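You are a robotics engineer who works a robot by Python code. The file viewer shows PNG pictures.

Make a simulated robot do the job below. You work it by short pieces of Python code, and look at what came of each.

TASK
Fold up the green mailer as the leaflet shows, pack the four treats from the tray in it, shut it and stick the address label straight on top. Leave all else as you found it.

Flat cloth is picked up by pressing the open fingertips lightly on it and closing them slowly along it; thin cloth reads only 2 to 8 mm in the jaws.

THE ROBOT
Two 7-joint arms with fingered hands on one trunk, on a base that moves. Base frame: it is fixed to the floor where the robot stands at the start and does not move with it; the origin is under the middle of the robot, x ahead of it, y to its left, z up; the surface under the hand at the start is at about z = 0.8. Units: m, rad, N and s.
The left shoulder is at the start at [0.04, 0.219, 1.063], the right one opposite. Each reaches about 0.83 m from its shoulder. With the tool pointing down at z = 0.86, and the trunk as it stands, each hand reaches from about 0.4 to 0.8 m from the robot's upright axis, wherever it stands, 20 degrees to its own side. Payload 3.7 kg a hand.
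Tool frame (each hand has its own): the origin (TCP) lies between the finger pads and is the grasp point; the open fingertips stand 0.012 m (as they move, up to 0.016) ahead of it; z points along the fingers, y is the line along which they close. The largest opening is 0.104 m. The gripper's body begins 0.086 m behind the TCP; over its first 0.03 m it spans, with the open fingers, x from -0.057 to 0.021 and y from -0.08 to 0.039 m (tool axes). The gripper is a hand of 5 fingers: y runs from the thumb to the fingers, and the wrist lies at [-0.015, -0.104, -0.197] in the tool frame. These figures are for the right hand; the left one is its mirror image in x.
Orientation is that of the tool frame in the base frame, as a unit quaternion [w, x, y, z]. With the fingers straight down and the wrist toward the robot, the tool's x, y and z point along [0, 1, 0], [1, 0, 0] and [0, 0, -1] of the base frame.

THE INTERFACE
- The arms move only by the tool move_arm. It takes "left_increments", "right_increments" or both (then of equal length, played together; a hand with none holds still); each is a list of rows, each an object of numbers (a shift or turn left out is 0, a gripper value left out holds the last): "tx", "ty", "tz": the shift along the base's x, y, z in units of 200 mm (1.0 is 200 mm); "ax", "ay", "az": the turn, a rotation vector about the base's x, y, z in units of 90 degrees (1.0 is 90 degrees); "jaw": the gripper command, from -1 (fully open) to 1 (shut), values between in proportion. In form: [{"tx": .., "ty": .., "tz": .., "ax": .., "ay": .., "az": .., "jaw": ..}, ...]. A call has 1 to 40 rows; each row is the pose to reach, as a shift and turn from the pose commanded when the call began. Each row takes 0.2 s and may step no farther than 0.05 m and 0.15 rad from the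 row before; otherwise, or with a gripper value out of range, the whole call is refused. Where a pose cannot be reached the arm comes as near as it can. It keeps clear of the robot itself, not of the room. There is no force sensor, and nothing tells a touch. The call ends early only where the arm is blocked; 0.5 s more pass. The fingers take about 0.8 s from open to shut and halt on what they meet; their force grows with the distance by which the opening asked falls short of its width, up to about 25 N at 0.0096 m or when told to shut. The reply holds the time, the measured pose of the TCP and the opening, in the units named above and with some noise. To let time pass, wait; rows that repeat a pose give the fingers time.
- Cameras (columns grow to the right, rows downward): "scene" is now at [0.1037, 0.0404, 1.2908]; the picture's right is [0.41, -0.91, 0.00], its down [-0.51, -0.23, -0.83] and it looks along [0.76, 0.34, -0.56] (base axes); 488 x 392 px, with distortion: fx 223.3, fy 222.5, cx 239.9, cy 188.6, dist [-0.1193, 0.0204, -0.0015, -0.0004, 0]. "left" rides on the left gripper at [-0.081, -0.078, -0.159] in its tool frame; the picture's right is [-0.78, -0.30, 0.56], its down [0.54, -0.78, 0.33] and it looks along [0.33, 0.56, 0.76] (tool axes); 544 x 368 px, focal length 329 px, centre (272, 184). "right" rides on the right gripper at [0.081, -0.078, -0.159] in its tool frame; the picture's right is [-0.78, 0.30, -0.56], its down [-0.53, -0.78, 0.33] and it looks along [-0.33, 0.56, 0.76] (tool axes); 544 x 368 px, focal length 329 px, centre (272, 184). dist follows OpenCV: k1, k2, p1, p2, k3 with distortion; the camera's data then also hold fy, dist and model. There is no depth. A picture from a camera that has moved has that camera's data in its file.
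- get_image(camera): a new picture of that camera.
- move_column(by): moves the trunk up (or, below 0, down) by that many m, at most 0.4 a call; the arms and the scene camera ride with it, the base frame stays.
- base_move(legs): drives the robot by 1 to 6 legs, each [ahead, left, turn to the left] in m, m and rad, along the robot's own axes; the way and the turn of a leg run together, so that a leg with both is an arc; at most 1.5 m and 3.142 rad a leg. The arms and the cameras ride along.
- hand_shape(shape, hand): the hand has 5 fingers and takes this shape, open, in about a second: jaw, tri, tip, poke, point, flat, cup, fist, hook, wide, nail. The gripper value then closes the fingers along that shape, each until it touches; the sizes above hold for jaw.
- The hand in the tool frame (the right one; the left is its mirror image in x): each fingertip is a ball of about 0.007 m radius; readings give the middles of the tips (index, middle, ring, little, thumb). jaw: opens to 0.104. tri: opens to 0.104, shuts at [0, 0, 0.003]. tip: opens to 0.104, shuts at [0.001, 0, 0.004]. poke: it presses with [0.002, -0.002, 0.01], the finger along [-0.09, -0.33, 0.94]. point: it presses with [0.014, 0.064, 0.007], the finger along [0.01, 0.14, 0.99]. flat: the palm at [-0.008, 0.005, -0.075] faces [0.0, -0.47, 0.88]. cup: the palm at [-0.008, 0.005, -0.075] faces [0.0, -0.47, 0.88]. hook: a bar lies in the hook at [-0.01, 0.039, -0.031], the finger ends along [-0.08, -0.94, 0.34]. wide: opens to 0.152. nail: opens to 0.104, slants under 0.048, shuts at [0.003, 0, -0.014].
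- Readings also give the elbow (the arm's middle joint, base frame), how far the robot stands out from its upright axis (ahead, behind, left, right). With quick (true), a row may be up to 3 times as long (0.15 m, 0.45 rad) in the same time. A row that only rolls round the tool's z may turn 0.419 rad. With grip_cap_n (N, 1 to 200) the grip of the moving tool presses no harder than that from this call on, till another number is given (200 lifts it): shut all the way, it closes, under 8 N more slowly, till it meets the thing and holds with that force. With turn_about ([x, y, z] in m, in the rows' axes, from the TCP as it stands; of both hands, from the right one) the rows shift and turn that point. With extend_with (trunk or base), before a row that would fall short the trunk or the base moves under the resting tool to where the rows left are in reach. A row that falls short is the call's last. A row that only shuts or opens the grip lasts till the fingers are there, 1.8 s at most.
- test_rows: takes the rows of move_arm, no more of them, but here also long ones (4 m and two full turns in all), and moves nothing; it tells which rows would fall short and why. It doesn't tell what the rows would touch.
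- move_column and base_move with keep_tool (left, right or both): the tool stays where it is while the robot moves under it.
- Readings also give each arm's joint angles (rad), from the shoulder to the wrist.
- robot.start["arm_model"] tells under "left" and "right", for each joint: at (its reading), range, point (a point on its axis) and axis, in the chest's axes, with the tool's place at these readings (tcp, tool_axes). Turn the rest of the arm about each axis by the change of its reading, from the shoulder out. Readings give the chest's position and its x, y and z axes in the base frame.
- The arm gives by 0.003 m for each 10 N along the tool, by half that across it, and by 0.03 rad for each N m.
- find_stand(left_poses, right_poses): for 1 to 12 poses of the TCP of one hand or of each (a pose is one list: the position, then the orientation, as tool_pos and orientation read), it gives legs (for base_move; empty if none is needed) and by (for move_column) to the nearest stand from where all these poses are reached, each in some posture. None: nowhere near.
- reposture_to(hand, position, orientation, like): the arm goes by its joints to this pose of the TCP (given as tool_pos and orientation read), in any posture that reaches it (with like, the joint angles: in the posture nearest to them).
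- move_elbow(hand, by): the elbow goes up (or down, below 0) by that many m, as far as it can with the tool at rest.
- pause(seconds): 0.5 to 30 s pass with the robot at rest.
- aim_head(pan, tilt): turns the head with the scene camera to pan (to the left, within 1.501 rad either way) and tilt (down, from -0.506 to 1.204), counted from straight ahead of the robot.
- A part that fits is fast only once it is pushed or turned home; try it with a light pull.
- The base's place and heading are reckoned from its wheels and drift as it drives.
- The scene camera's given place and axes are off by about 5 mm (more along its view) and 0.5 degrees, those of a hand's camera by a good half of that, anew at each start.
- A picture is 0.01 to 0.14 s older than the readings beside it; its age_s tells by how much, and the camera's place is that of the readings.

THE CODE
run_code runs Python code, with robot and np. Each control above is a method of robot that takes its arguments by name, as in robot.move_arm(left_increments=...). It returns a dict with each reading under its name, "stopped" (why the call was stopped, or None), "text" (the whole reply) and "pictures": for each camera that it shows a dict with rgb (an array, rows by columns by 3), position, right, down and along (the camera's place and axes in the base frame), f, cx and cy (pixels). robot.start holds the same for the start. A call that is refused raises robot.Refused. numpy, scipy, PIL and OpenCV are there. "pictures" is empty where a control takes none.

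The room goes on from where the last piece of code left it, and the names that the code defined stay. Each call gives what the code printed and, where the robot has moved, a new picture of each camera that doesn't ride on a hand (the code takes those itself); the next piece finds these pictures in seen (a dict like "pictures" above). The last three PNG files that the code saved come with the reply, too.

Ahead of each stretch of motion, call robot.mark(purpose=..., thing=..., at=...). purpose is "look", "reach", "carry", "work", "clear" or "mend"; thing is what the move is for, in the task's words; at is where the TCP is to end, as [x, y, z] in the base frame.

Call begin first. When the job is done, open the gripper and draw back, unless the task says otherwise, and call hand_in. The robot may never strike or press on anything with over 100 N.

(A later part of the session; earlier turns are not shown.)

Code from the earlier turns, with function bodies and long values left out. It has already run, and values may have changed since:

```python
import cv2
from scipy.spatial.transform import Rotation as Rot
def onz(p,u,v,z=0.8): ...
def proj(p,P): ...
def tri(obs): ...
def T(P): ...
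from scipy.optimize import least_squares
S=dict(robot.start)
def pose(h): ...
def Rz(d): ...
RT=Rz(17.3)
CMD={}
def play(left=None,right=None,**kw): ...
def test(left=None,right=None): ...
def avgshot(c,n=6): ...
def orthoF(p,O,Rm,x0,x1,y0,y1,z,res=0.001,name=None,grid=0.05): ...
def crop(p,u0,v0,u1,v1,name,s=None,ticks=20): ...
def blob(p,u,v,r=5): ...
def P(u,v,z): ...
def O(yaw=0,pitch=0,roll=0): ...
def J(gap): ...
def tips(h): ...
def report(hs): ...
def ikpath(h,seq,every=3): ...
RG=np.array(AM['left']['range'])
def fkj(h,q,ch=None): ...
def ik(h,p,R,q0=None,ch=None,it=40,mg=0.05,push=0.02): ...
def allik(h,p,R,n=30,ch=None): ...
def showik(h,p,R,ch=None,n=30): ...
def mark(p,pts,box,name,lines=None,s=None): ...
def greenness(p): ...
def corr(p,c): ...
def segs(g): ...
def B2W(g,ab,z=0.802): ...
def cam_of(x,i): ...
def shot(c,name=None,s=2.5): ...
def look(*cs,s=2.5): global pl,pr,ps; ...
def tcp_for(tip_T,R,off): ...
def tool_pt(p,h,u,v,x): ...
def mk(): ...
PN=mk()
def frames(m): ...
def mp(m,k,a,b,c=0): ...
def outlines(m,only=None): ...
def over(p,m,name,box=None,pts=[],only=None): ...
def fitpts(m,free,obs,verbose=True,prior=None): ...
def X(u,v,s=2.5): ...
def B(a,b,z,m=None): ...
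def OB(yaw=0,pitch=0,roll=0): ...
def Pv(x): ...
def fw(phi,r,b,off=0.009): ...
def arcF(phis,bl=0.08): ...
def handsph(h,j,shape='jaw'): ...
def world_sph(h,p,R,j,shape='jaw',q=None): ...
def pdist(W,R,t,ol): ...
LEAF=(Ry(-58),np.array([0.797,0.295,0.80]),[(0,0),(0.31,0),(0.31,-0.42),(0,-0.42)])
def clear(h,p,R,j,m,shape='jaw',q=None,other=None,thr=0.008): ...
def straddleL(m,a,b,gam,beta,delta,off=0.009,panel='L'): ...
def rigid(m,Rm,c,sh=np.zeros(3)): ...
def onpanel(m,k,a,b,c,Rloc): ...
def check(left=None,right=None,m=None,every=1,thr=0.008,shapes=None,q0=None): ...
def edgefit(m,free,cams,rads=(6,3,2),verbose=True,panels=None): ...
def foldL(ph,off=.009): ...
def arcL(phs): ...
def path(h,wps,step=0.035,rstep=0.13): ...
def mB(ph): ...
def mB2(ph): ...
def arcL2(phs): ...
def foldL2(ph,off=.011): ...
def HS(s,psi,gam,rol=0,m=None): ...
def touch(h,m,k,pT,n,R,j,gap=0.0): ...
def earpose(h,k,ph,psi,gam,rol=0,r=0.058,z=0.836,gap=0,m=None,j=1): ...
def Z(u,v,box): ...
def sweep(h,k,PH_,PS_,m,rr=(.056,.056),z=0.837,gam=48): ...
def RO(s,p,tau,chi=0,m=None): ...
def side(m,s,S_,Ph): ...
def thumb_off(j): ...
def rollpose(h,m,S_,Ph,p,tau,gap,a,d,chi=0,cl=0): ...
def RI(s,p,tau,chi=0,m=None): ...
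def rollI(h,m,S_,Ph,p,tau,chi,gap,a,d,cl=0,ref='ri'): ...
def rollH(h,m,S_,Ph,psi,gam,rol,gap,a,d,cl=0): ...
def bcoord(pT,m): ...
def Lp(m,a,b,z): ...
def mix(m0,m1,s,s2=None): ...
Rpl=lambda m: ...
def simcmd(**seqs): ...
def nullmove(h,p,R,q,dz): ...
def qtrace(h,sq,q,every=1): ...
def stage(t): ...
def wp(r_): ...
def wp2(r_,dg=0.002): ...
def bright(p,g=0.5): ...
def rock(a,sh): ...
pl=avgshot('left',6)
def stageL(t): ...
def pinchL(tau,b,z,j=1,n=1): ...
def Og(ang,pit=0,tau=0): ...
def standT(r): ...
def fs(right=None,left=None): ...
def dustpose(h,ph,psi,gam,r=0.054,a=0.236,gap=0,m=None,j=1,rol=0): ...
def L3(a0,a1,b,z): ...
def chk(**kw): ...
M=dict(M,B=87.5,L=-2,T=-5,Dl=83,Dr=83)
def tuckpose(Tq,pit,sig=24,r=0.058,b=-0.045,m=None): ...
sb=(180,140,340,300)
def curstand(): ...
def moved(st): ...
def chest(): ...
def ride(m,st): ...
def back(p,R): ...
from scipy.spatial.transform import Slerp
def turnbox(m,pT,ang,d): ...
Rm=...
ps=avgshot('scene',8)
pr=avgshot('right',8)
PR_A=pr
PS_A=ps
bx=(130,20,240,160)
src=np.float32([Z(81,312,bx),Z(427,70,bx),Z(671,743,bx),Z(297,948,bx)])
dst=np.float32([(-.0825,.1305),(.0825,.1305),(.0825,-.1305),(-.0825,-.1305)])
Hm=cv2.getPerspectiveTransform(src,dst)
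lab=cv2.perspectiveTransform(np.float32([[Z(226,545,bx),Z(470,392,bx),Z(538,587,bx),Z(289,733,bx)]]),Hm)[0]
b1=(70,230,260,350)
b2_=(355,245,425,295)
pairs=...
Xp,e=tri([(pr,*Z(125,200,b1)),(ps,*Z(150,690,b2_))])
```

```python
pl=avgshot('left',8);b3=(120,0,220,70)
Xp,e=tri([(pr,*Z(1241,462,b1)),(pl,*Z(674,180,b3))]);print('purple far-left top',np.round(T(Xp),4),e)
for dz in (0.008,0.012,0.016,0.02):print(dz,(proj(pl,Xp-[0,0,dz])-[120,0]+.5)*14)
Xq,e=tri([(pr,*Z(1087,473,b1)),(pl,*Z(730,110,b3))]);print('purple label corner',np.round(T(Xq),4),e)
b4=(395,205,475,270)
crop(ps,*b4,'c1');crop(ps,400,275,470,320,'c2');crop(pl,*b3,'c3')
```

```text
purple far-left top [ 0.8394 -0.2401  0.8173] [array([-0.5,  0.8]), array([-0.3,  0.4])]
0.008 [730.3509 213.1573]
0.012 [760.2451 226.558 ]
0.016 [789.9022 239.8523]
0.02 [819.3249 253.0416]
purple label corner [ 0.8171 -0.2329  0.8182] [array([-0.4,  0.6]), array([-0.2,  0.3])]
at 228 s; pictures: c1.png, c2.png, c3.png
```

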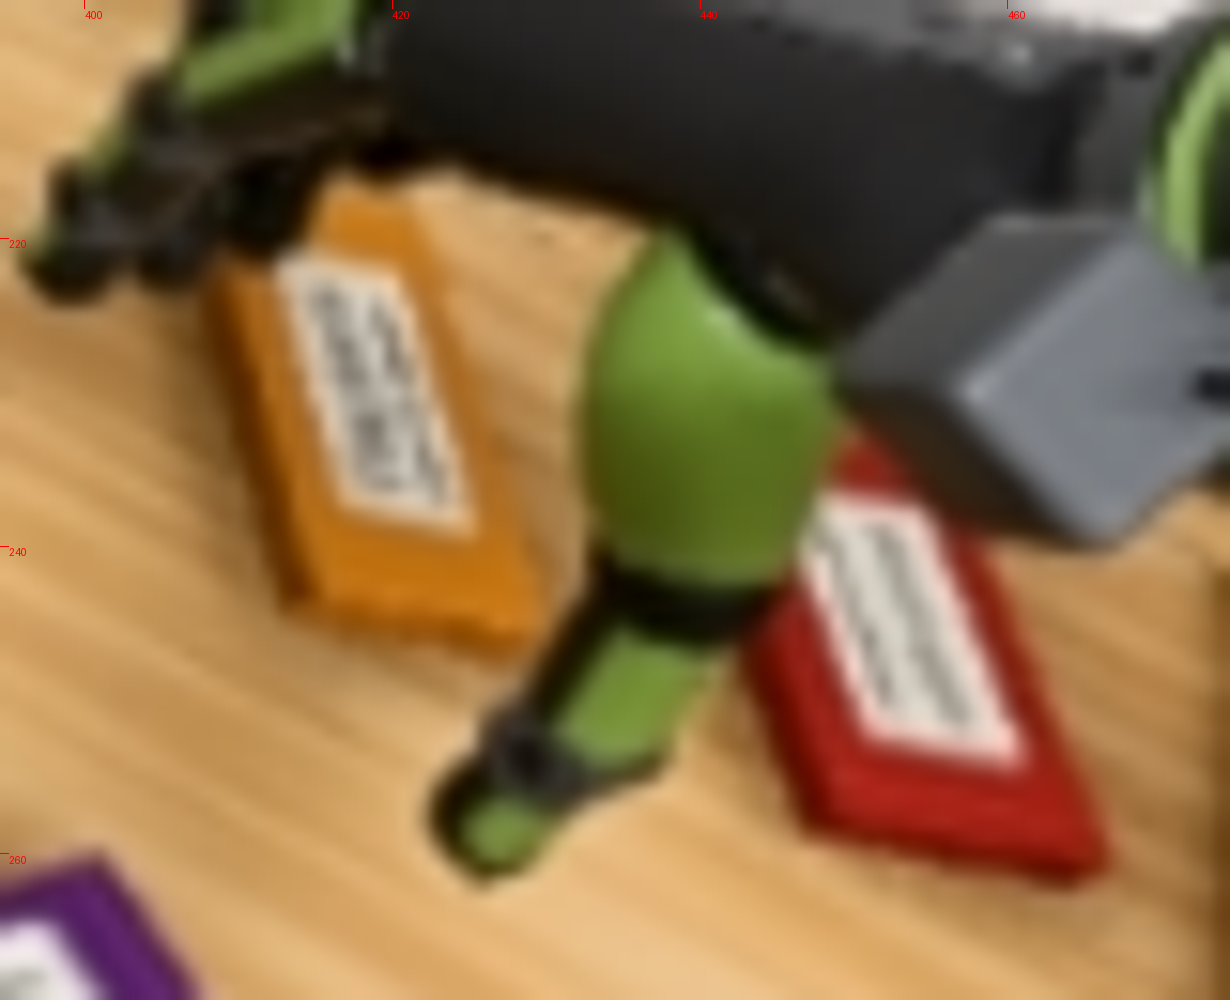

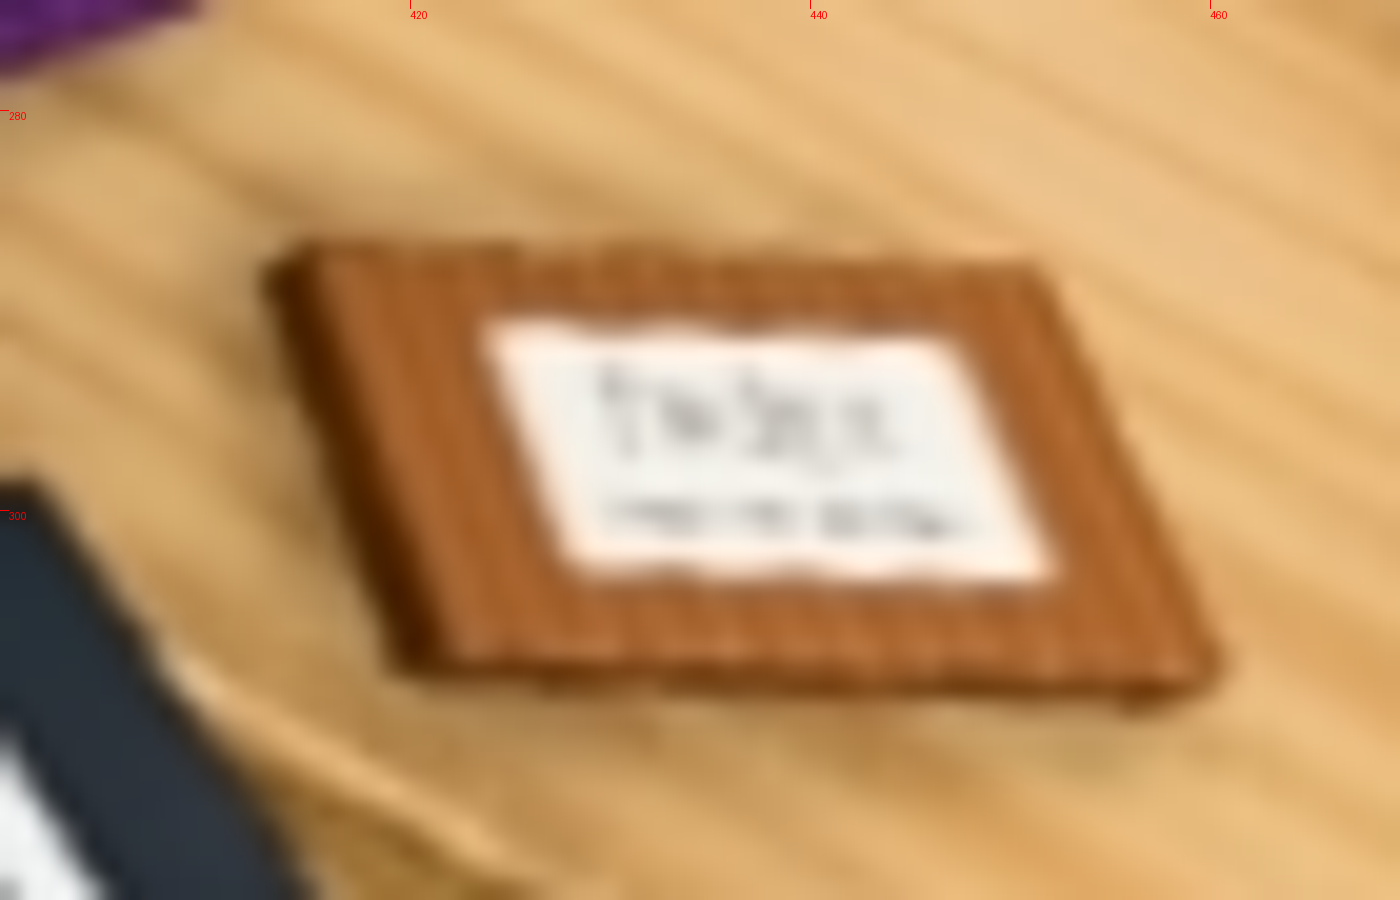

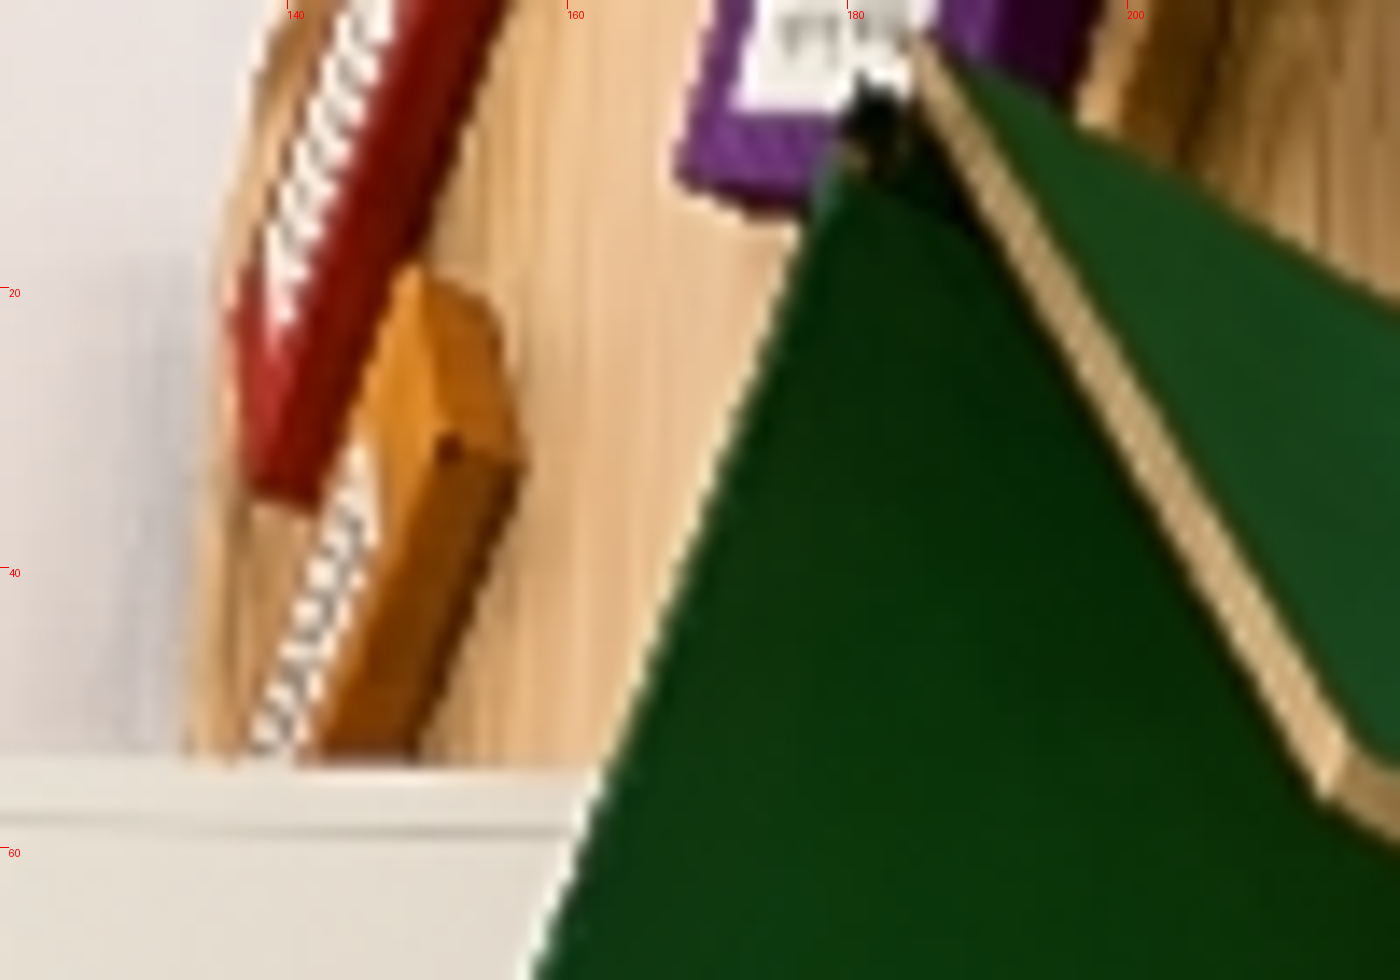

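```python
def rectfit(pts):
    pts=np.array(pts)[:,:2];c=pts.mean(0);e1=(pts[1]-pts[0]+pts[2]-pts[3])/2;e2=(pts[3]-pts[0]+pts[2]-pts[1])/2
    return np.round(c,4),round(np.linalg.norm(e1),4),round(np.linalg.norm(e2),4),round(np.degrees(np.arctan2(e1[1],e1[0])),1),round(np.degrees(np.arctan2(e2[1],e2[0])),1)
print('purple lab R',rectfit([T(onz(pr,*Z(*a,b1),0.818)) for a,b in pairs[:4]]))
print('purple lab S',rectfit([T(onz(ps,*Z(*b,b2_),0.818)) for a,b in pairs[:4]]))
b5=(400,275,470,320)
print('brown lab',rectfit([T(onz(ps,*Z(*a,b5),0.82)) for a in [(478,315),(955,337),(1062,585),(568,575)]]))
print('brown',rectfit([T(onz(ps,*Z(*a,b5),0.82)) for a in [(305,238),(1045,260),(1232,675),(445,665)]]))
print('orange lab',rectfit([T(onz(ps,*Z(*a,b4),0.821)) for a in [(343,505),(272,255),(400,272),(478,535)]]))
print('orange near',[np.round(T(onz(ps,*Z(*a,b4),0.821)),4) for a in [(318,598),(560,640),(408,195)]])
print('red lab',rectfit([T(onz(ps,*Z(*a,b4),0.821)) for a in [(868,740),(790,485),(920,503),(1030,770)]]))
print('red near',[np.round(T(onz(ps,*Z(*a,b4),0.821)),4) for a in [(835,818),(1113,862)]])
print('red R',[np.round(T(onz(pr,*X(*a),0.821)),4) for a in [(942,801),(897,893),(975,845)]])
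obs=[(pl,'base',-0.081,0.129,*X(969,520)),(pl,'base',0.081,0.129,*X(660,842)),(pl,'base',-0.081,-0.129,*X(633,101)),(pl,'F',-0.1643,0.1255,*X(724,455)),(pl,'F',-0.1643,0.011,*X(561,174)),(pl,'F',-0.1643,-0.011,*X(543,141)),(pl,'F',-0.1643,-0.1255,*X(467,13)),(pr,'base',0.081,-0.129,*X(160,97))]
m=fitpts(M,['u','v','th','F'],obs);over(ps,m,'o1',sb);over(pr,m,'o2')
```

```text
purple lab R (array([ 0.7826, -0.2206]), np.float64(0.0697), np.float64(0.0257), np.float64(-39.2), np.float64(-129.2))
purple lab S (array([ 0.7828, -0.2228]), np.float64(0.0738), np.float64(0.0258), np.float64(-38.3), np.float64(-128.3))
brown lab (array([ 0.7867, -0.3555]), np.float64(0.0703), np.float64(0.0336), np.float64(-57.4), np.float64(-148.4))
brown (array([ 0.7856, -0.3546]), np.float64(0.1108), np.float64(0.0556), np.float64(-56.7), np.float64(-148.4))
orange lab (array([ 0.9869, -0.2651]), np.float64(0.0669), np.float64(0.0289), np.float64(23.3), np.float64(-65.0))
orange near [array([ 0.9236, -0.265 ,  0.821 ]), array([ 0.9451, -0.311 ,  0.821 ]), array([ 1.0494, -0.2628,  0.821 ])]
red lab (array([ 0.9968, -0.3749]), np.float64(0.0633), np.float64(0.0318), np.float64(22.1), np.float64(-64.3))
red near [array([ 0.9365, -0.3671,  0.821 ]), array([ 0.9617, -0.4191,  0.821 ])]
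red R [array([ 1.0148, -0.343 ,  0.821 ]), array([ 0.9627, -0.3644,  0.821 ]), array([ 1.0264, -0.371 ,  0.821 ])]
{'u': 0.6077, 'v': 0.1264, 'th': 31.8488, 'F': 85.7616} [-0.2  2.1 -0.6  1.2 -1.7  1.  -1.1 -0.9 -2.2 -0.8 -3.1 -1.4 -3.5 -2.3 -4.6 -0.3]
at 228 s; pictures: o1.png, o2.png
```

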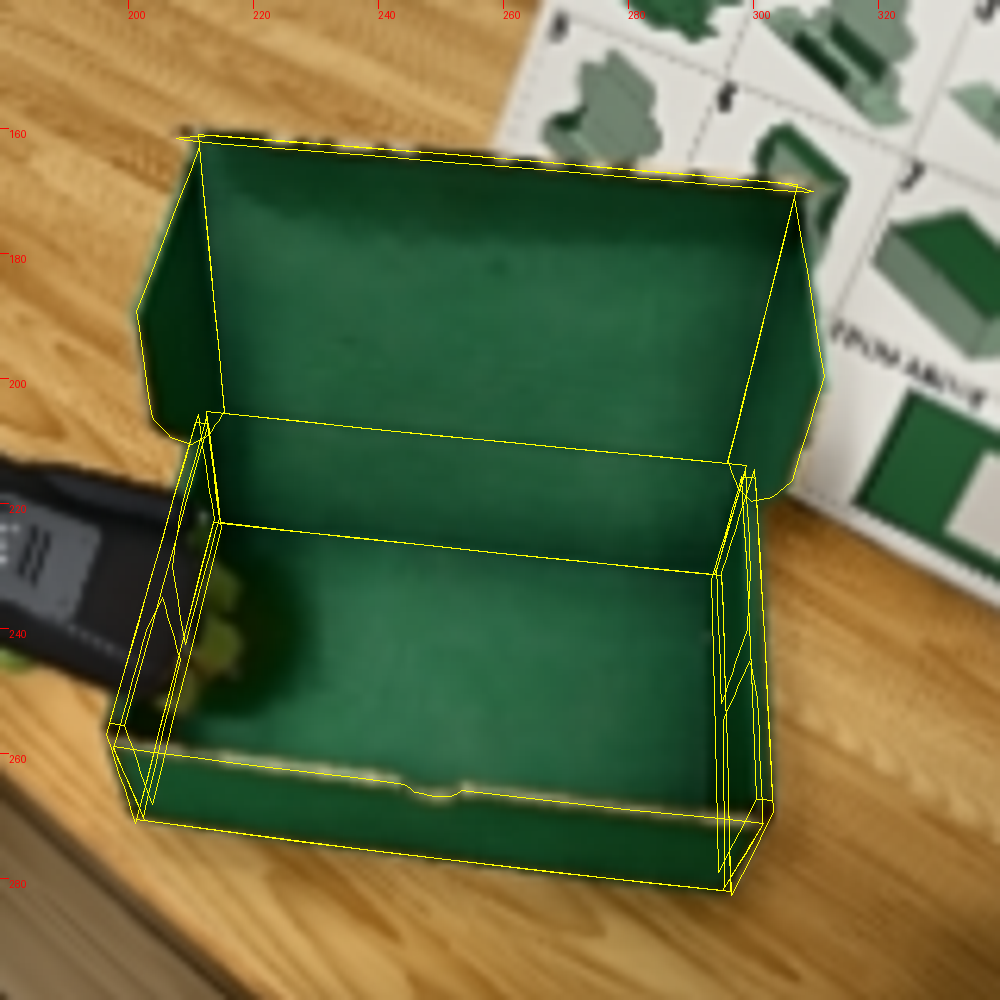

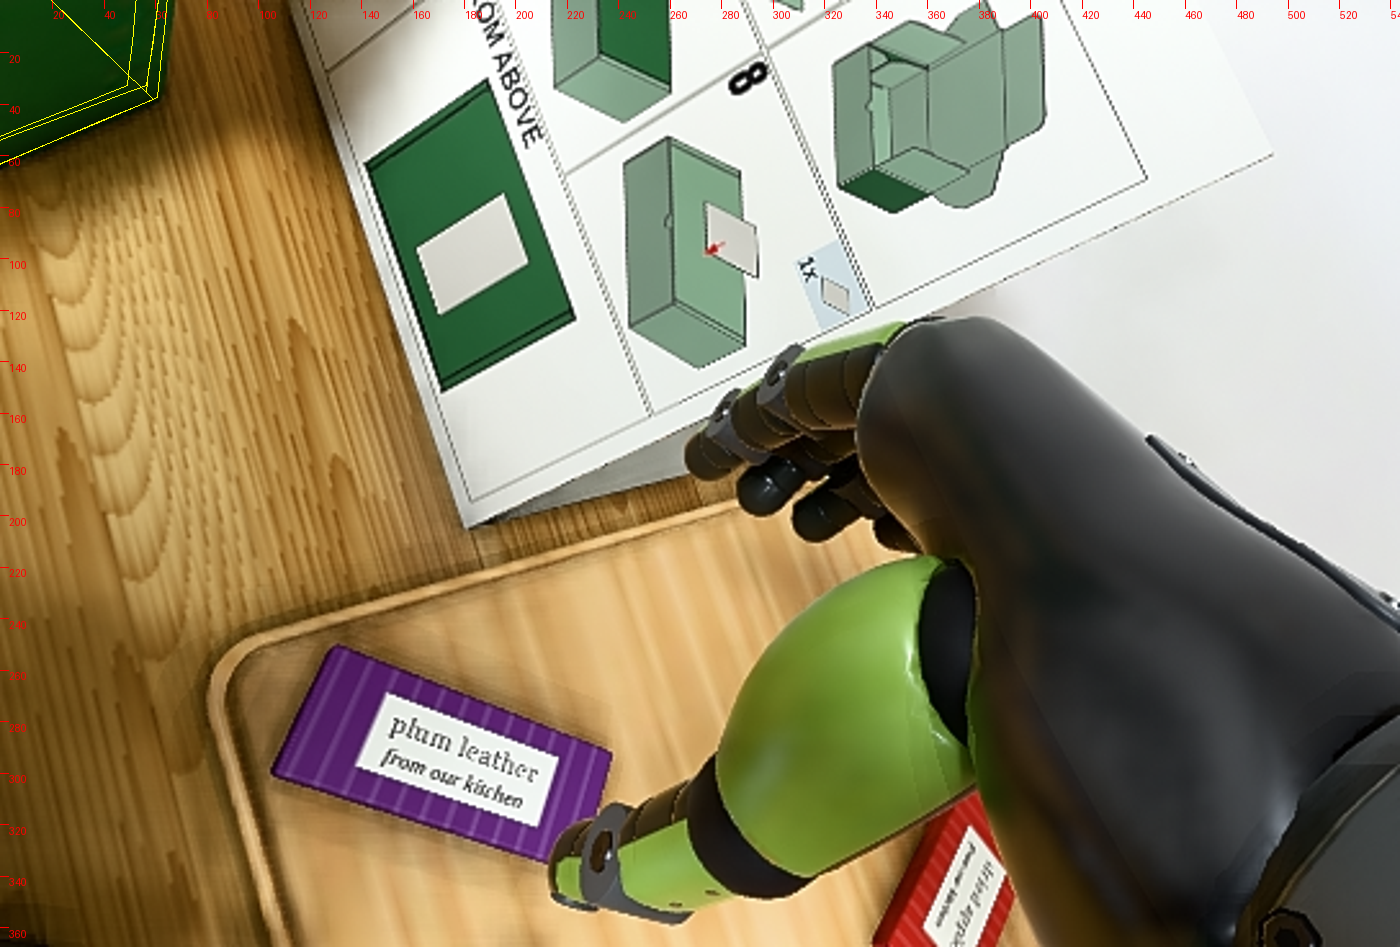

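```python
M.update(u=0.608,v=0.1255,th=31.6,F=85.8)
LEAF=(LEAF[0],np.array([0.806,0.285,0.8]),[(0,0),(0.31,0),(0.31,-0.425),(0,-0.425)])
TR={'purple':(0.7826,-0.2206,-39.2,0.044,0.011),'brown':(0.786,-0.353,-57.5,0.055,0.013),'orange':(0.985,-0.263,24,0.048,0.015),'red':(0.994,-0.372,23.5,0.055,0.014)}
sweep=[dict(M,L=l,T=t) for l,t in [(-4,57),(15,57),(35,65),(55,90),(75,95),(90,90)]]
Fs=[frames(m) for m in sweep]
def minclear(h,p,R,j,Fs,skip=(),shape='jaw'):
    n,W,r=world_sph(h,p,R,j,shape);best=(9,'')
    for F in Fs:
        for k in F:
            if k in skip or k[0]=='E':continue
            d=pdist(W,*F[k],PN[k][3])-r-0.0013;i=d.argmin()
            if d[i]<best[0]:best=(d[i],k+':'+n[i])
    t=(W[:,2]-r-0.8);i=t.argmin()
    if t[i]<best[0]:best=(t[i],'table:'+n[i])
    return best
res=[];q0=np.array(S['left_joint angles'])
for psi in(-50,-35,-20,0):
  for gam in(20,35,50,65):
    for rol in(-30,-15,0,15,30):
      for gap in(0.004,0.06,0.1):
        R=HS(1,psi,gam,rol);j=J(gap);n,C,r=handsph('left',j);Cb=(C@R.T)@RT@Rz(M['th'])
        ti=[n.index(k) for k in('ix','mi','ri')];i=ti[int(np.argmin(Cb[ti,0]))]
        for bt,zt in((0.10,0.862),(0.11,0.862)):
            pb=np.array([0.0837+0.0013+0.007,bt,zt])-Cb[i];p=Lp(M,*pb)
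            dB=pdist(Cb@Rz(M['th']).T+T(p),*Fs[0]['B'],PN['B'][3])-r-0.0013
            if dB.min()<-0.002:continue
            c=minclear('left',p,R,j,Fs,skip=('B',))
            if c[0]<0.006:continue
            q,e=ik('left',p,R,q0,it=80);mg=min((q-RG[:,0]).min(),(RG[:,1]-q).min())
            if e<1e-3:res.append((c[0],psi,gam,rol,gap,bt,n[i],c[1],round(mg,2),np.round(q,2),np.round(dB[ti]*1000),np.round(pb,3)))
res.sort(key=lambda x:-x[0])
for x in res[:25]:print(round(x[0]*1000),*x[1:])
```

```text
15 -50 35 0 0.06 0.1 ix L:ix_ 0.55 [ 0.95  0.58 -0.99  0.8   2.18 -1.46 -0.59] [ 0.  8. 19.] [0.073 0.133 0.859]
15 -50 35 15 0.06 0.1 ix L:ix_ 0.18 [ 1.07  0.33 -1.02  0.21  2.23 -1.75 -1.06] [ 0. 11. 24.] [0.079 0.134 0.852]
14 -35 35 15 0.06 0.1 ix L:ix_ 0.54 [ 0.8   0.67 -0.92  0.96  2.32 -1.27 -0.74] [ 0. 10. 21.] [0.071 0.13  0.852]
14 -50 35 -15 0.06 0.1 ix Sl:ri 0.68 [ 0.92  0.68 -0.99  1.05  2.04 -1.33 -0.21] [ 0.  5. 12.] [0.069 0.129 0.867]
13 -50 20 0 0.1 0.1 ix Dl:ix_ 0.27 [ 0.99  0.44 -1.03  0.36  2.33 -1.73 -0.68] [ 0.  5. 13.] [0.06  0.147 0.858]
13 -35 35 30 0.06 0.1 ix L:ix_ 0.47 [ 0.89  0.51 -0.93  0.58  2.38 -1.54 -1.11] [ 0. 12. 26.] [0.078 0.13  0.845]
12 -50 50 0 0.06 0.1 ix L:ix_ 0.74 [ 0.91  0.7  -0.97  1.13  1.99 -1.26 -0.5 ] [ 0. 11. 23.] [0.074 0.133 0.861]
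12 -50 50 -15 0.06 0.1 ix Sl:th 0.83 [ 0.89  0.77 -0.96  1.33  1.8  -1.18 -0.09] [ 0.  7. 16.] [0.068 0.128 0.867]
12 -50 35 15 0.1 0.1 ix Dl:ix_ 0.28 [ 1.02  0.42 -1.02  0.35  2.25 -1.73 -1.03] [ 0. 11. 24.] [0.069 0.151 0.847]
11 -50 50 15 0.06 0.1 ix L:ix_ 0.57 [ 0.96  0.59 -0.98  0.86  2.11 -1.44 -0.88] [ 0. 13. 28.] [0.081 0.135 0.855]
11 -50 20 -15 0.06 0.1 ix Sl:ri 0.47 [ 0.96  0.54 -1.02  0.68  2.22 -1.54 -0.3 ] [0. 2. 7.] [0.07  0.13  0.867]
11 -50 20 -15 0.1 0.1 ix Sl:ri 0.49 [ 0.93  0.62 -1.01  0.79  2.24 -1.52 -0.27] [0. 2. 7.] [0.056 0.144 0.872]
11 -50 35 0 0.1 0.1 ix Dl:ix_ 0.55 [ 0.92  0.64 -0.99  0.87  2.2  -1.45 -0.59] [ 0.  8. 19.] [0.061 0.148 0.859]
10 -35 50 15 0.06 0.1 ix L:ix_ 0.77 [ 0.8   0.77 -0.92  1.23  2.09 -1.1  -0.63] [ 0. 11. 24.] [0.072 0.131 0.855]
10 -50 50 30 0.06 0.1 ix L:ix_ 0.3 [ 1.09  0.37 -1.02  0.35  2.15 -1.71 -1.32] [ 0. 15. 31.] [0.089 0.136 0.85 ]
10 -35 20 15 0.06 0.1 ix Sl:th 0.37 [ 0.82  0.53 -0.92  0.61  2.49 -1.5  -0.81] [ 0.  8. 17.] [0.069 0.127 0.849]
10 -50 35 -15 0.1 0.1 ix L:ix_ 0.69 [ 0.89  0.74 -0.98  1.13  2.06 -1.32 -0.19] [ 0.  5. 12.] [0.054 0.142 0.872]
10 -50 50 30 0.1 0.1 ix L:ix_ 0.26 [ 1.09  0.38 -1.03  0.3   2.15 -1.75 -1.37] [ 0. 15. 31.] [0.084 0.154 0.843]
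9 -50 50 0 0.06 0.11 ix Dl:ix 0.73 [ 0.91  0.72 -0.97  1.12  2.   -1.28 -0.52] [ 0. 11. 23.] [0.074 0.143 0.861]
9 -50 50 15 0.06 0.11 ix Dl:ix 0.55 [ 0.97  0.6  -0.98  0.84  2.11 -1.46 -0.9 ] [ 0. 13. 28.] [0.081 0.145 0.855]
9 -50 65 -15 0.06 0.11 ix Dl:ix 0.93 [ 0.85  0.84 -0.94  1.57  1.53 -1.08  0.03] [ 0.  9. 21.] [0.067 0.137 0.867]
9 -35 35 15 0.06 0.11 ix Dl:ix 0.53 [ 0.8   0.68 -0.92  0.93  2.33 -1.3  -0.76] [ 0. 10. 21.] [0.071 0.14  0.852]
9 -35 50 0 0.06 0.11 ix Dl:ix 0.94 [ 0.78  0.86 -0.93  1.41  1.92 -0.98 -0.23] [ 0.  8. 18.] [0.066 0.137 0.861]
9 -50 35 0 0.06 0.11 ix Dl:ix 0.53 [ 0.95  0.59 -0.99  0.77  2.18 -1.48 -0.61] [ 0.  8. 19.] [0.073 0.143 0.859]
9 -50 50 30 0.06 0.11 ix Dl:ix 0.24 [ 1.11  0.36 -1.03  0.28  2.14 -1.75 -1.36] [ 0. 15. 31.] [0.089 0.146 0.85 ]
at 228 s; pictures: none, as the robot has not moved
```

```python
DISP=dict(c=np.array([0.605,-0.262]),ang=-36.0,hl=0.075,hw=0.06,top=0.895)
def extra(h,seq,q0=None,thr=0.02):
    q=np.array(S[h+'_joint angles'] if q0 is None else q0)
    for i,(p,R,j) in enumerate(seq):
        q,e=ik(h,p,R,q);n,W,r=world_sph(h,p,R,j,'jaw',q)
        Lc=(W-[*DISP['c'],0])@Rz(DISP['ang']);d=np.linalg.norm(np.maximum(0,np.c_[abs(Lc[:,0])-DISP['hl'],abs(Lc[:,1])-DISP['hw'],Lc[:,2]-DISP['top']]),axis=1)-r
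        if d.min()<thr:print('  disp',i,n[d.argmin()],round(d.min()*1000))
RBS=HS(1,-45,35,-12);pBS=np.array([0.069,0.129,0.867])
pL=bcoord(T(CMD['left']['p']),M);RLc=CMD['left']['R'];print(pL)
sl=Slerp([0,1],Rot.from_matrix([RLc,RBS]))
ls=path('left',[dict(j=J(0.04),n=2),dict(p=Lp(M,pL[0]-0.004,pL[1],0.912),n=2),dict(p=Lp(M,pL[0],0.195,0.912),R=sl(0.12).as_matrix(),n=2),dict(p=Lp(M,0.04,0.205,0.89),R=sl(0.55).as_matrix(),j=J(0.06),n=4),dict(p=Lp(M,0.085,0.18,0.872),R=sl(0.9).as_matrix(),n=3),dict(p=Lp(M,*(pBS+[0.016,0.014,0])),R=RBS,n=2)])
print(len(ls));Q=check(left=ls,m=M,thr=0.012)
def gpose(nm,ang,pit,off=0.0,z=0.8205):
    u,v,al,w,t=TR[nm];R=Og(ang,pit);x=T(R[:,0]);x[2]=0;x/=np.linalg.norm(x);return P(*(np.array([u,v,z])+off*x)),R
pg,Rg=gpose('orange',114,-14,0.012)
print(T(pg))
rs=path('right',[dict(p=P(0.88,-0.25,0.93),R=Og(85,-8),j=J(0.075)),dict(p=pg+P(-0.012,-0.004,0.045),R=Rg),dict(p=pg)])
Q=check(right=rs,m=M,thr=0.015);qtrace('right',rs,np.array(S['right_joint angles']));extra('right',rs);test(right=rs)
for b,pit,yaw in[(-0.045,-14,90),(-0.04,-14,90),(-0.04,-20,90),(-0.04,-14,80)]:
  for z in (0.817,0.86,0.91):
    R=Og(M['th']+yaw,pit);p=Lp(M,-0.015,b,z);q,e=ik('right',p,R,Q['right'],it=100);print(b,pit,yaw,z,round(e,3),np.round(q,2),clear('right',p,R,J(0.058),M,'jaw',q,None,0.015))
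```

```text
[-0.0431  0.1222  0.8644]
18
l 0 [0.507 0.207 0.864]   EFl:th 5,th_ 9,ix 11 | Sl:th 2,th_ 5 | Rl:th_ 11 | Il:th 8,ix 9,mi 11,th_ 11
l 1 [0.507 0.207 0.864]   Sl:th 11
l 2 [0.506 0.206 0.888]   Sl:th 11 | Rl:th 11
l 17 [0.605 0.292 0.867]  [ 0.93  0.69 -1.    0.98  2.1  -1.3  -0.27] 
[ 0.974  -0.2679  0.8205]
r 11 [ 0.974 -0.268  0.82 ]  [ 1.13  0.76 -0.98  0.27  1.9  -1.46 -2.2 ] table:ix 8,th 10,mi 12,ix_ 13
0 [ 0.799 -0.21   0.963] e0.000 [ 0.91  1.54 -0.98  2.11  1.34 -0.89  0.25] dq 0.22 [ 0.59 -0.55  1.18]
1 [ 0.815 -0.218  0.956] e0.000 [ 0.9   1.53 -0.99  2.02  1.47 -0.85 -0.01] dq 0.26 [ 0.59 -0.55  1.17]
2 [ 0.831 -0.226  0.95 ] e0.000 [ 0.9   1.51 -0.99  1.92  1.6  -0.84 -0.27] dq 0.26 [ 0.6  -0.54  1.17]
3 [ 0.847 -0.234  0.943] e0.000 [ 0.9   1.48 -0.99  1.81  1.72 -0.87 -0.53] dq 0.25 [ 0.6  -0.54  1.16]
4 [ 0.864 -0.242  0.937] e0.000 [ 0.9   1.43 -0.98  1.69  1.81 -0.92 -0.76] dq 0.24 [ 0.61 -0.53  1.15]
5 [ 0.88 -0.25  0.93] e0.000 [ 0.91  1.38 -0.97  1.57  1.88 -1.   -0.98] dq 0.22 [ 0.62 -0.52  1.14]
6 [ 0.901 -0.255  0.914] e0.000 [ 0.91  1.3  -0.96  1.41  1.94 -1.08 -1.23] dq 0.25 [ 0.63 -0.51  1.13]
7 [ 0.921 -0.261  0.898] e0.000 [ 0.93  1.21 -0.95  1.22  1.97 -1.18 -1.47] dq 0.24 [ 0.65 -0.49  1.12]
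8 [ 0.942 -0.266  0.882] e0.000 [ 0.98  1.1  -0.95  0.99  1.97 -1.3  -1.7 ] dq 0.24 [ 0.66 -0.46  1.1 ]
9 [ 0.962 -0.272  0.865] e0.000 [ 1.06  0.96 -0.96  0.69  1.94 -1.44 -1.97] dq 0.31 [ 0.69 -0.42  1.1 ]
10 [ 0.968 -0.27   0.843] e0.000 [ 1.08  0.88 -0.97  0.54  1.93 -1.44 -2.06] dq 0.15 [ 0.69 -0.39  1.09]
11 [ 0.974 -0.268  0.82 ] e0.000 [ 1.13  0.76 -0.98  0.27  1.9  -1.46 -2.2 ] dq 0.27 [ 0.7  -0.36  1.09]
every row is in reach
right fingertips at the last pose, as now bent (base frame): [[0.975, 0.067, 0.813], [0.987, 0.078, 0.817], [0.999, 0.089, 0.825], [1.006, 0.097, 0.844], [1.045, -0.004, 0.816]]
-0.045 -14 90 0.817 0.0 [ 0.88  0.59 -1.29  1.87  1.06 -0.93 -0.51] base:ix 1,th 3,mi 5,ix_ 6 | Rr:th_ 15 | Ir:th_ 15 | table:ix 5,th 6,mi 9,ix_ 10
-0.045 -14 90 0.86 0.0 [ 0.95  0.6  -1.26  1.94  1.12 -1.   -0.45] 
-0.045 -14 90 0.91 0.0 [ 1.05  0.6  -1.23  2.    1.19 -1.09 -0.39] 
-0.04 -14 90 0.817 0.0 [ 0.88  0.57 -1.29  1.87  1.05 -0.93 -0.5 ] base:ix 1,th 3,mi 5,ix_ 6 | table:ix 5,th 6,mi 9,ix_ 10
-0.04 -14 90 0.86 0.0 [ 0.96  0.58 -1.27  1.94  1.11 -1.01 -0.44] 
-0.04 -14 90 0.91 0.0 [ 1.05  0.59 -1.23  1.99  1.19 -1.09 -0.38] 
-0.04 -20 90 0.817 0.0 [ 0.83  0.59 -1.28  1.93  0.9  -0.91 -0.46] base:ix 1,th 3,ix_ 6,mi 7 | table:ix 4,th 6,ix_ 9,mi 10
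-0.04 -20 90 0.86 0.0 [ 0.91  0.6  -1.26  2.    0.95 -0.99 -0.41] 
-0.04 -20 90 0.91 0.0 [ 1.01  0.6  -1.22  2.07  1.04 -1.08 -0.35] 
-0.04 -14 80 0.817 0.0 [ 0.84  0.56 -1.28  1.92  0.85 -0.97 -0.23] base:ix 1,th 3,mi 5,ix_ 6 | table:ix 5,th 6,mi 9,ix_ 10
-0.04 -14 80 0.86 0.0 [ 0.92  0.57 -1.26  1.99  0.92 -1.05 -0.18] 
-0.04 -14 80 0.91 0.0 [ 1.03  0.58 -1.23  2.05  1.01 -1.13 -0.13]
at 228 s; pictures: scene
```

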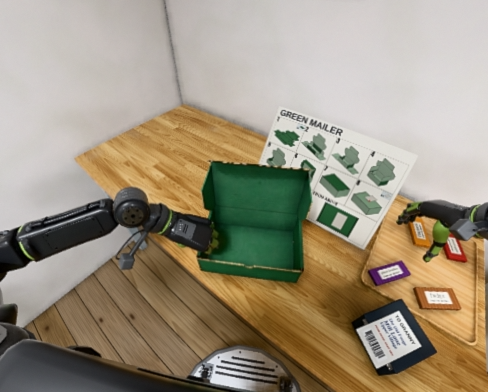

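```python
pg,Rg=gpose('orange',114,-16,0.015)
rs=path('right',[dict(p=P(0.88,-0.25,0.925),R=Og(85,-8),j=J(0.078)),dict(p=pg+P(-0.008,-0.003,0.035),R=Rg)])
robot.mark(purpose='reach',thing='orange treat',at=[float(x) for x in pg])
play(left=ls,right=rs)
look('left','right')
```

```text
left T [0.6045 0.2939 0.8665] err mm [-1.   2.1 -0.5] rot [ 0.1 -0.1  0.2] gap 0.0585 q [ 0.92  0.69 -0.97  1.    2.08 -1.3  -0.25] elb [0.27 0.36 1.04]
    index [0.6412 0.2832 0.8632] thumb [0.5666 0.2958 0.8711] tool [-0.0064, 0.0377, 0.0036] [0.0002, -0.0381, 0.0029]
right T [ 0.9645 -0.2717  0.8527] err mm [ 1.2  0.4 -2.8] rot [-0.3  0.1  0.2] gap 0.0777 q [ 1.02  0.96 -0.91  0.69  1.92 -1.41 -2.  ] elb [ 0.68 -0.42  1.09]
    index [ 0.9419 -0.2313  0.8474] thumb [ 0.9856 -0.3145  0.8503] tool [0.0053, 0.0462, 0.0038] [-0.0009, -0.0476, 0.0029]
at 233 s; pictures: scene, left.png, right.png
```

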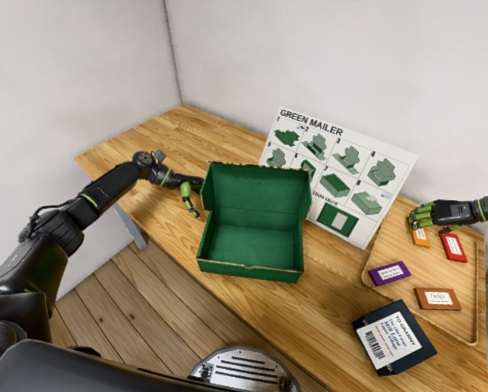

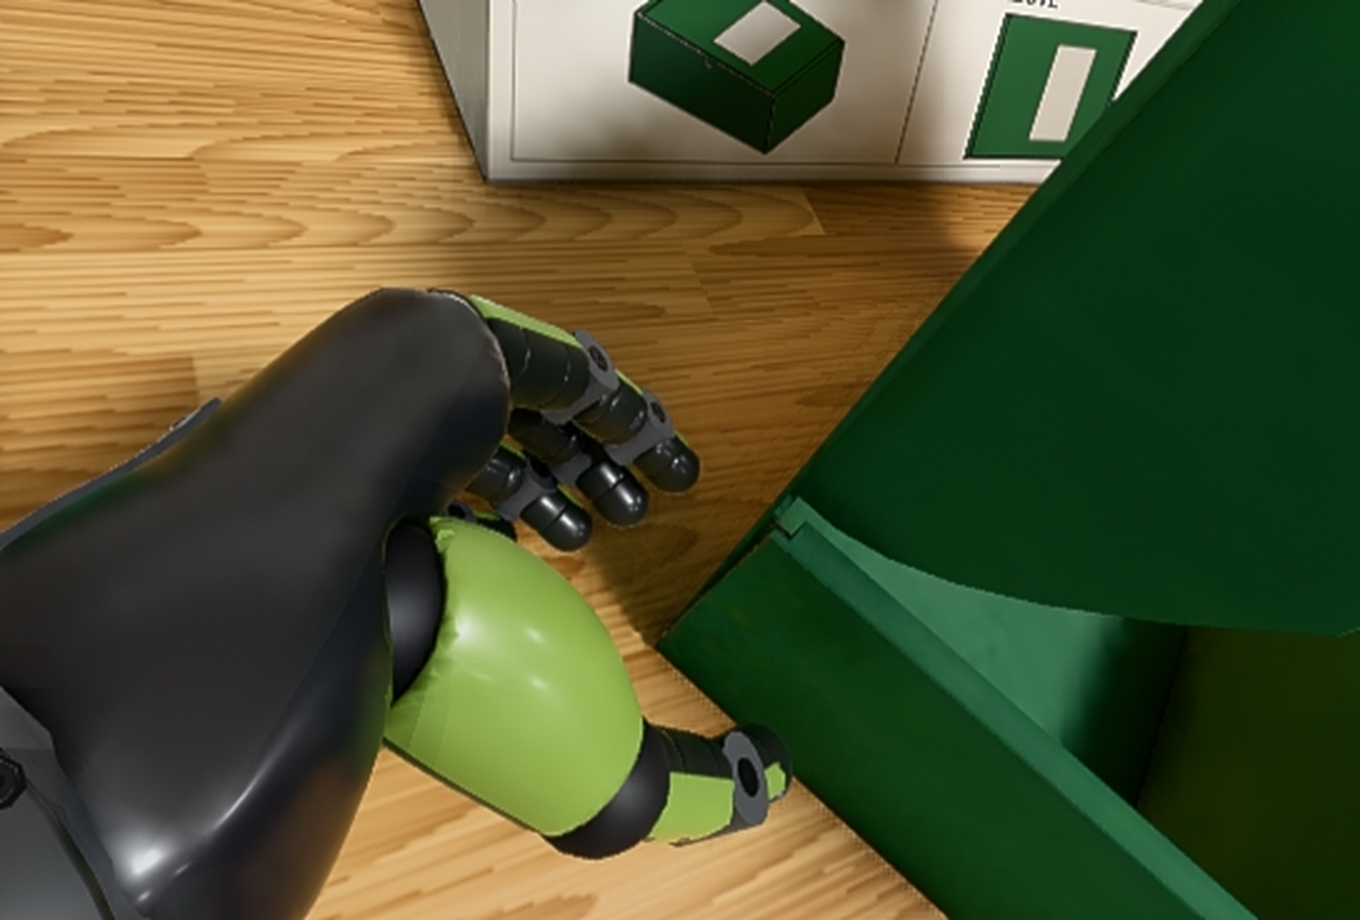

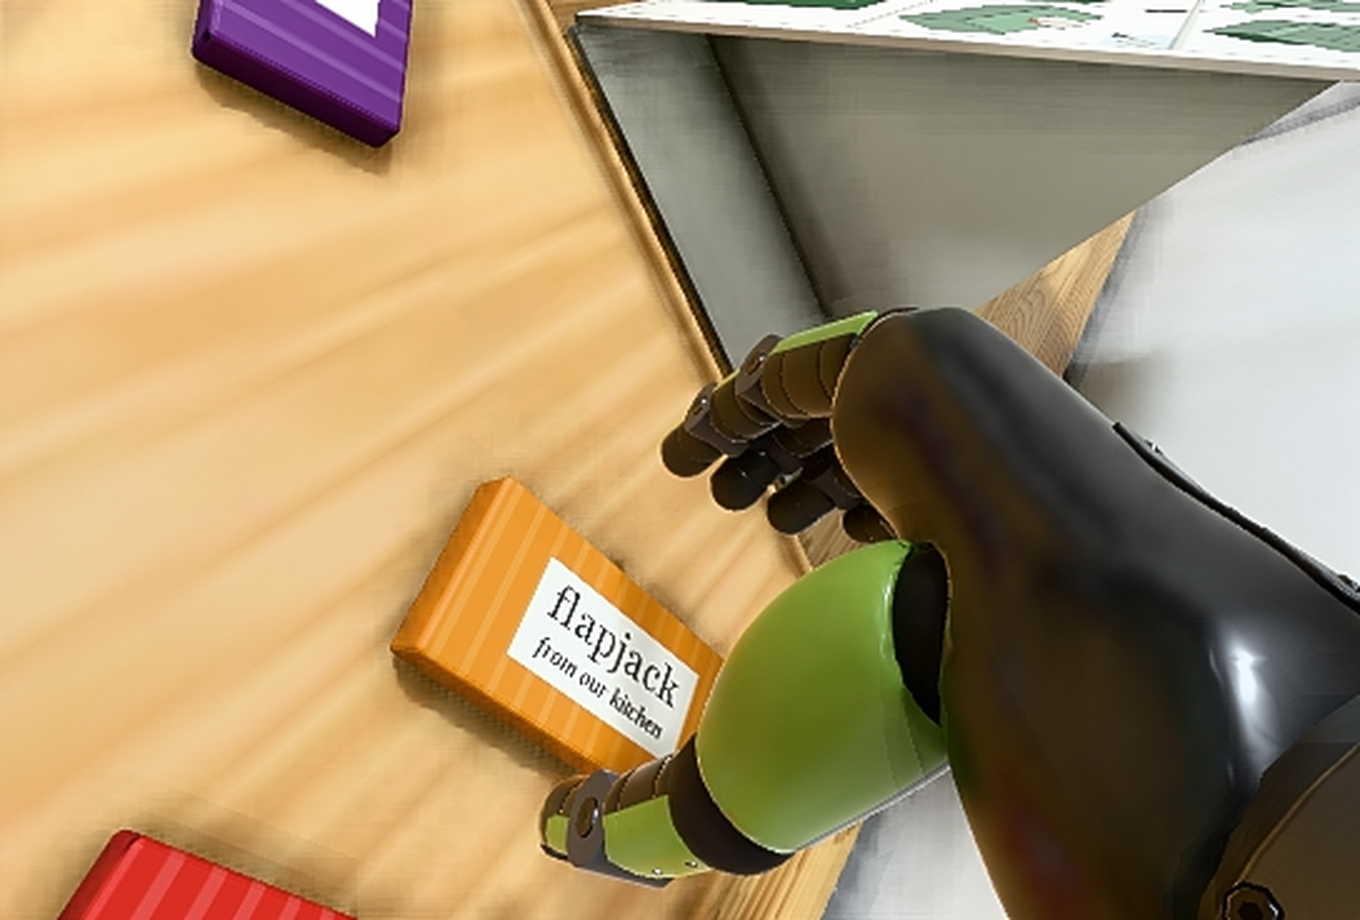

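```python
PR_B=pr;bb=(70,0,180,70);crop(pr,*bb,'c1');bo=(145,180,300,320);crop(pr,*bo,'c2')
labo=[(552,557),(699,675),(672,767),(507,653)]
for a,b in zip(labo[:2]+labo[3:],[(343,505),(272,255),(478,535)]):
    Xp,e=tri([(pr,*X(*a)),(PS_A,*Z(*b,b4))]);print(np.round(T(Xp),4),e)
Xp,e=tri([(pr,*X(375,37)),(PR_A,*Z(1087,473,b1))]);print('purple label corner',np.round(T(Xp),4),e)
print(rectfit([T(onz(pr,*X(*a),0.821)) for a in labo]))
print([np.round(T(onz(pr,*X(*a),0.821)),4) for a in [(512,477),(406,648),(724,658),(612,770)]])
```

```text
[ 0.9498 -0.2648  0.8219] [array([0.2, 0.1]), array([-0.,  0.])]
[ 1.0089 -0.2386  0.8221] [array([0.4, 0.2]), array([-0. ,  0.1])]
[ 0.9597 -0.2907  0.8229] [array([-0.5, -0.1]), array([ 0. , -0.1])]
purple label corner [ 0.8182 -0.2327  0.8172] [array([0., 0.]), array([-0.,  0.])]
(array([ 0.9853, -0.2636]), np.float64(0.0653), np.float64(0.0275), np.float64(23.8), np.float64(-65.6))
[array([ 0.9268, -0.2632,  0.821 ]), array([ 0.9436, -0.3096,  0.821 ]), array([ 1.0129, -0.2254,  0.821 ]), array([ 1.0056, -0.2803,  0.821 ])]
at 233 s; pictures: c1.png, c2.png
```

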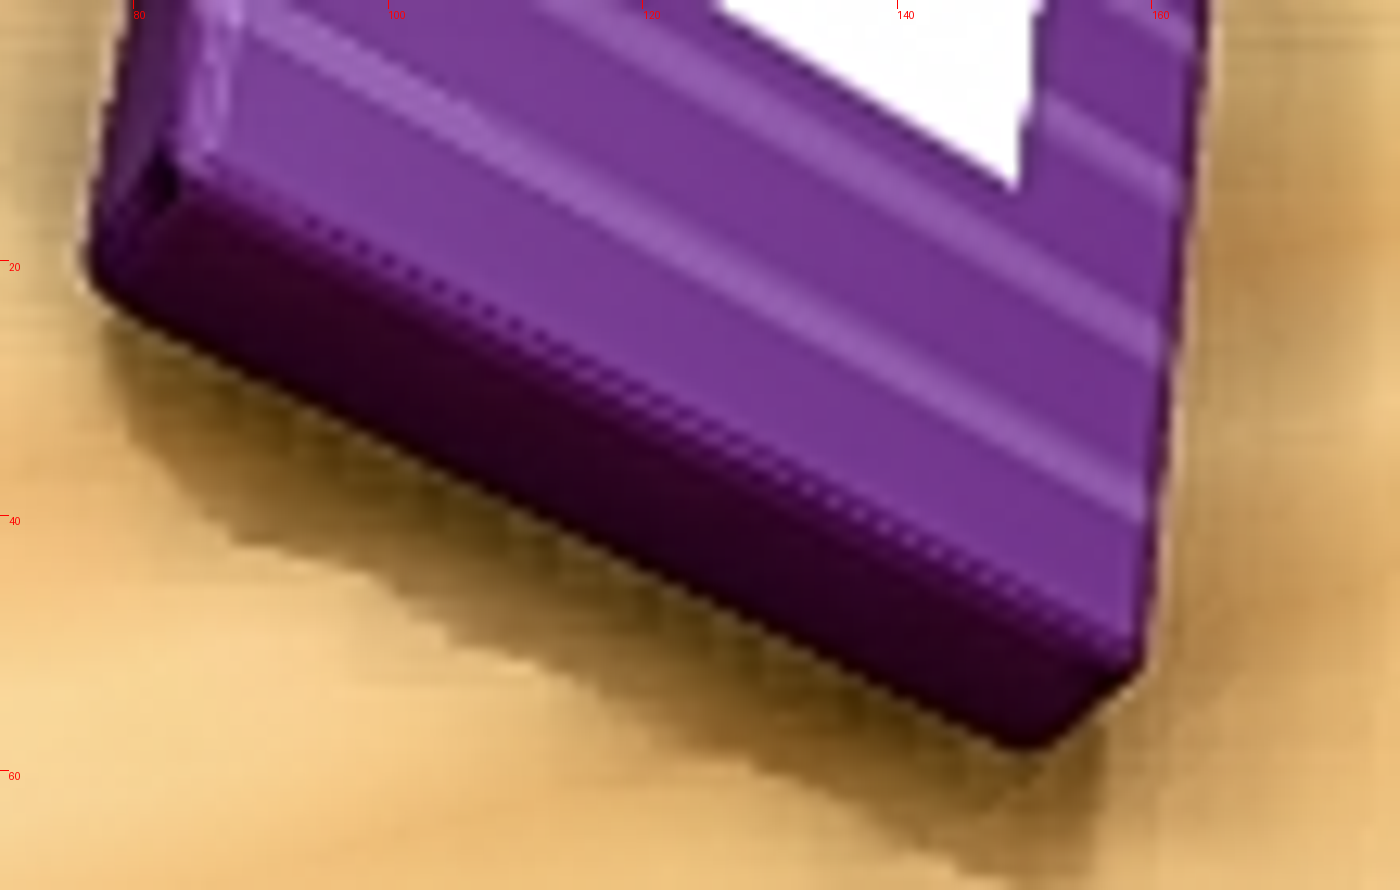

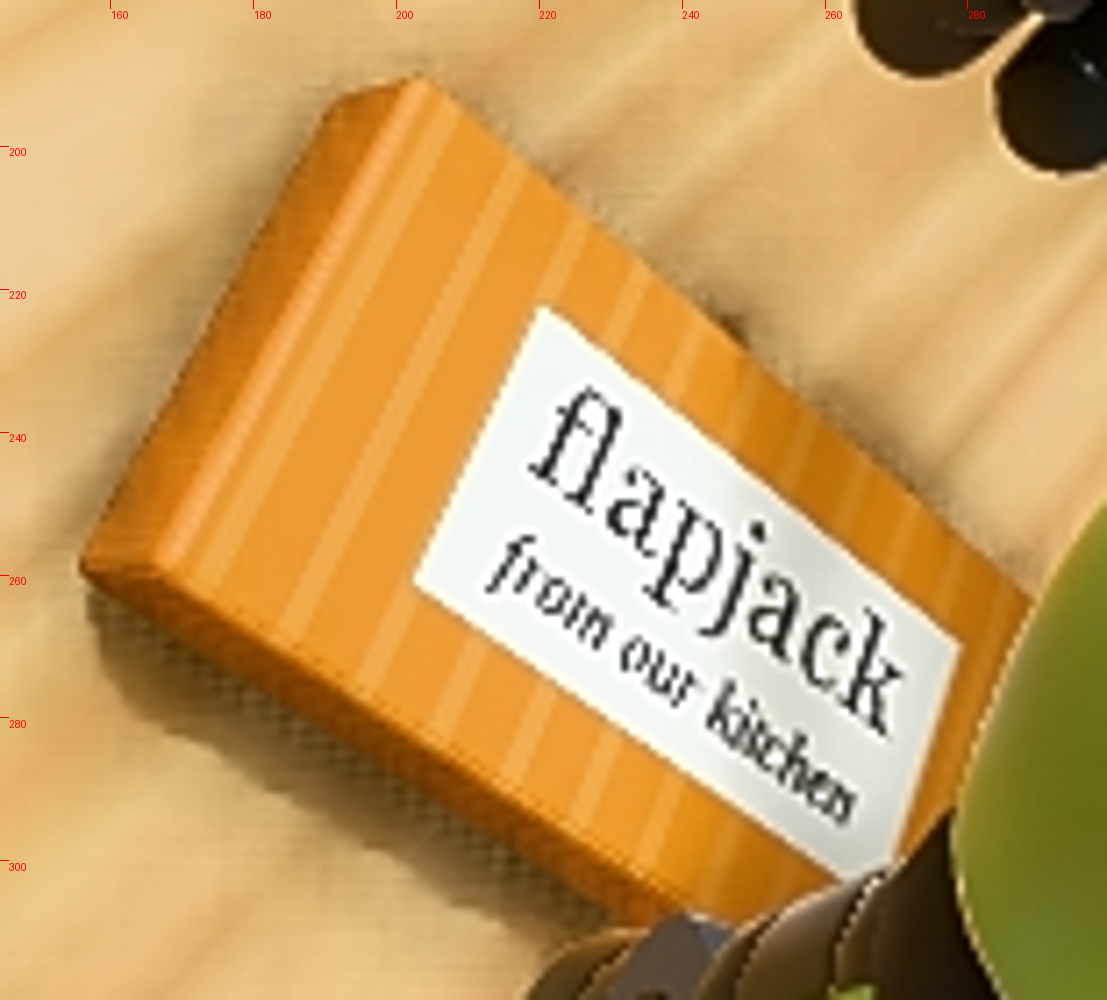

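```python
def thick(p,top,bot,ztop):
    Xt=onz(p,*top,ztop);r=least_squares(lambda d:proj(p,Xt-[0,0,d[0]])-bot,[0.01]);return round(r.x[0],4),np.round(r.fun,1)
print(thick(pr,Z(1142,648,bb),Z(1030,758,bb),0.8172),thick(pr,Z(190,165,bb),Z(75,280,bb),0.8172))
print(thick(pr,Z(422,72,bo),Z(332,98,bo),0.822),thick(pr,Z(165,563,bo),Z(74,570,bo),0.822))
```

```text
(np.float64(0.0115), array([-0.7, -0.9])) (np.float64(0.0109), array([1.4, 1.1]))
(np.float64(0.0134), array([-0.1, -0.4])) (np.float64(0.0133), array([-0. , -0.4]))
at 233 s; pictures: none, as the robot has not moved
```

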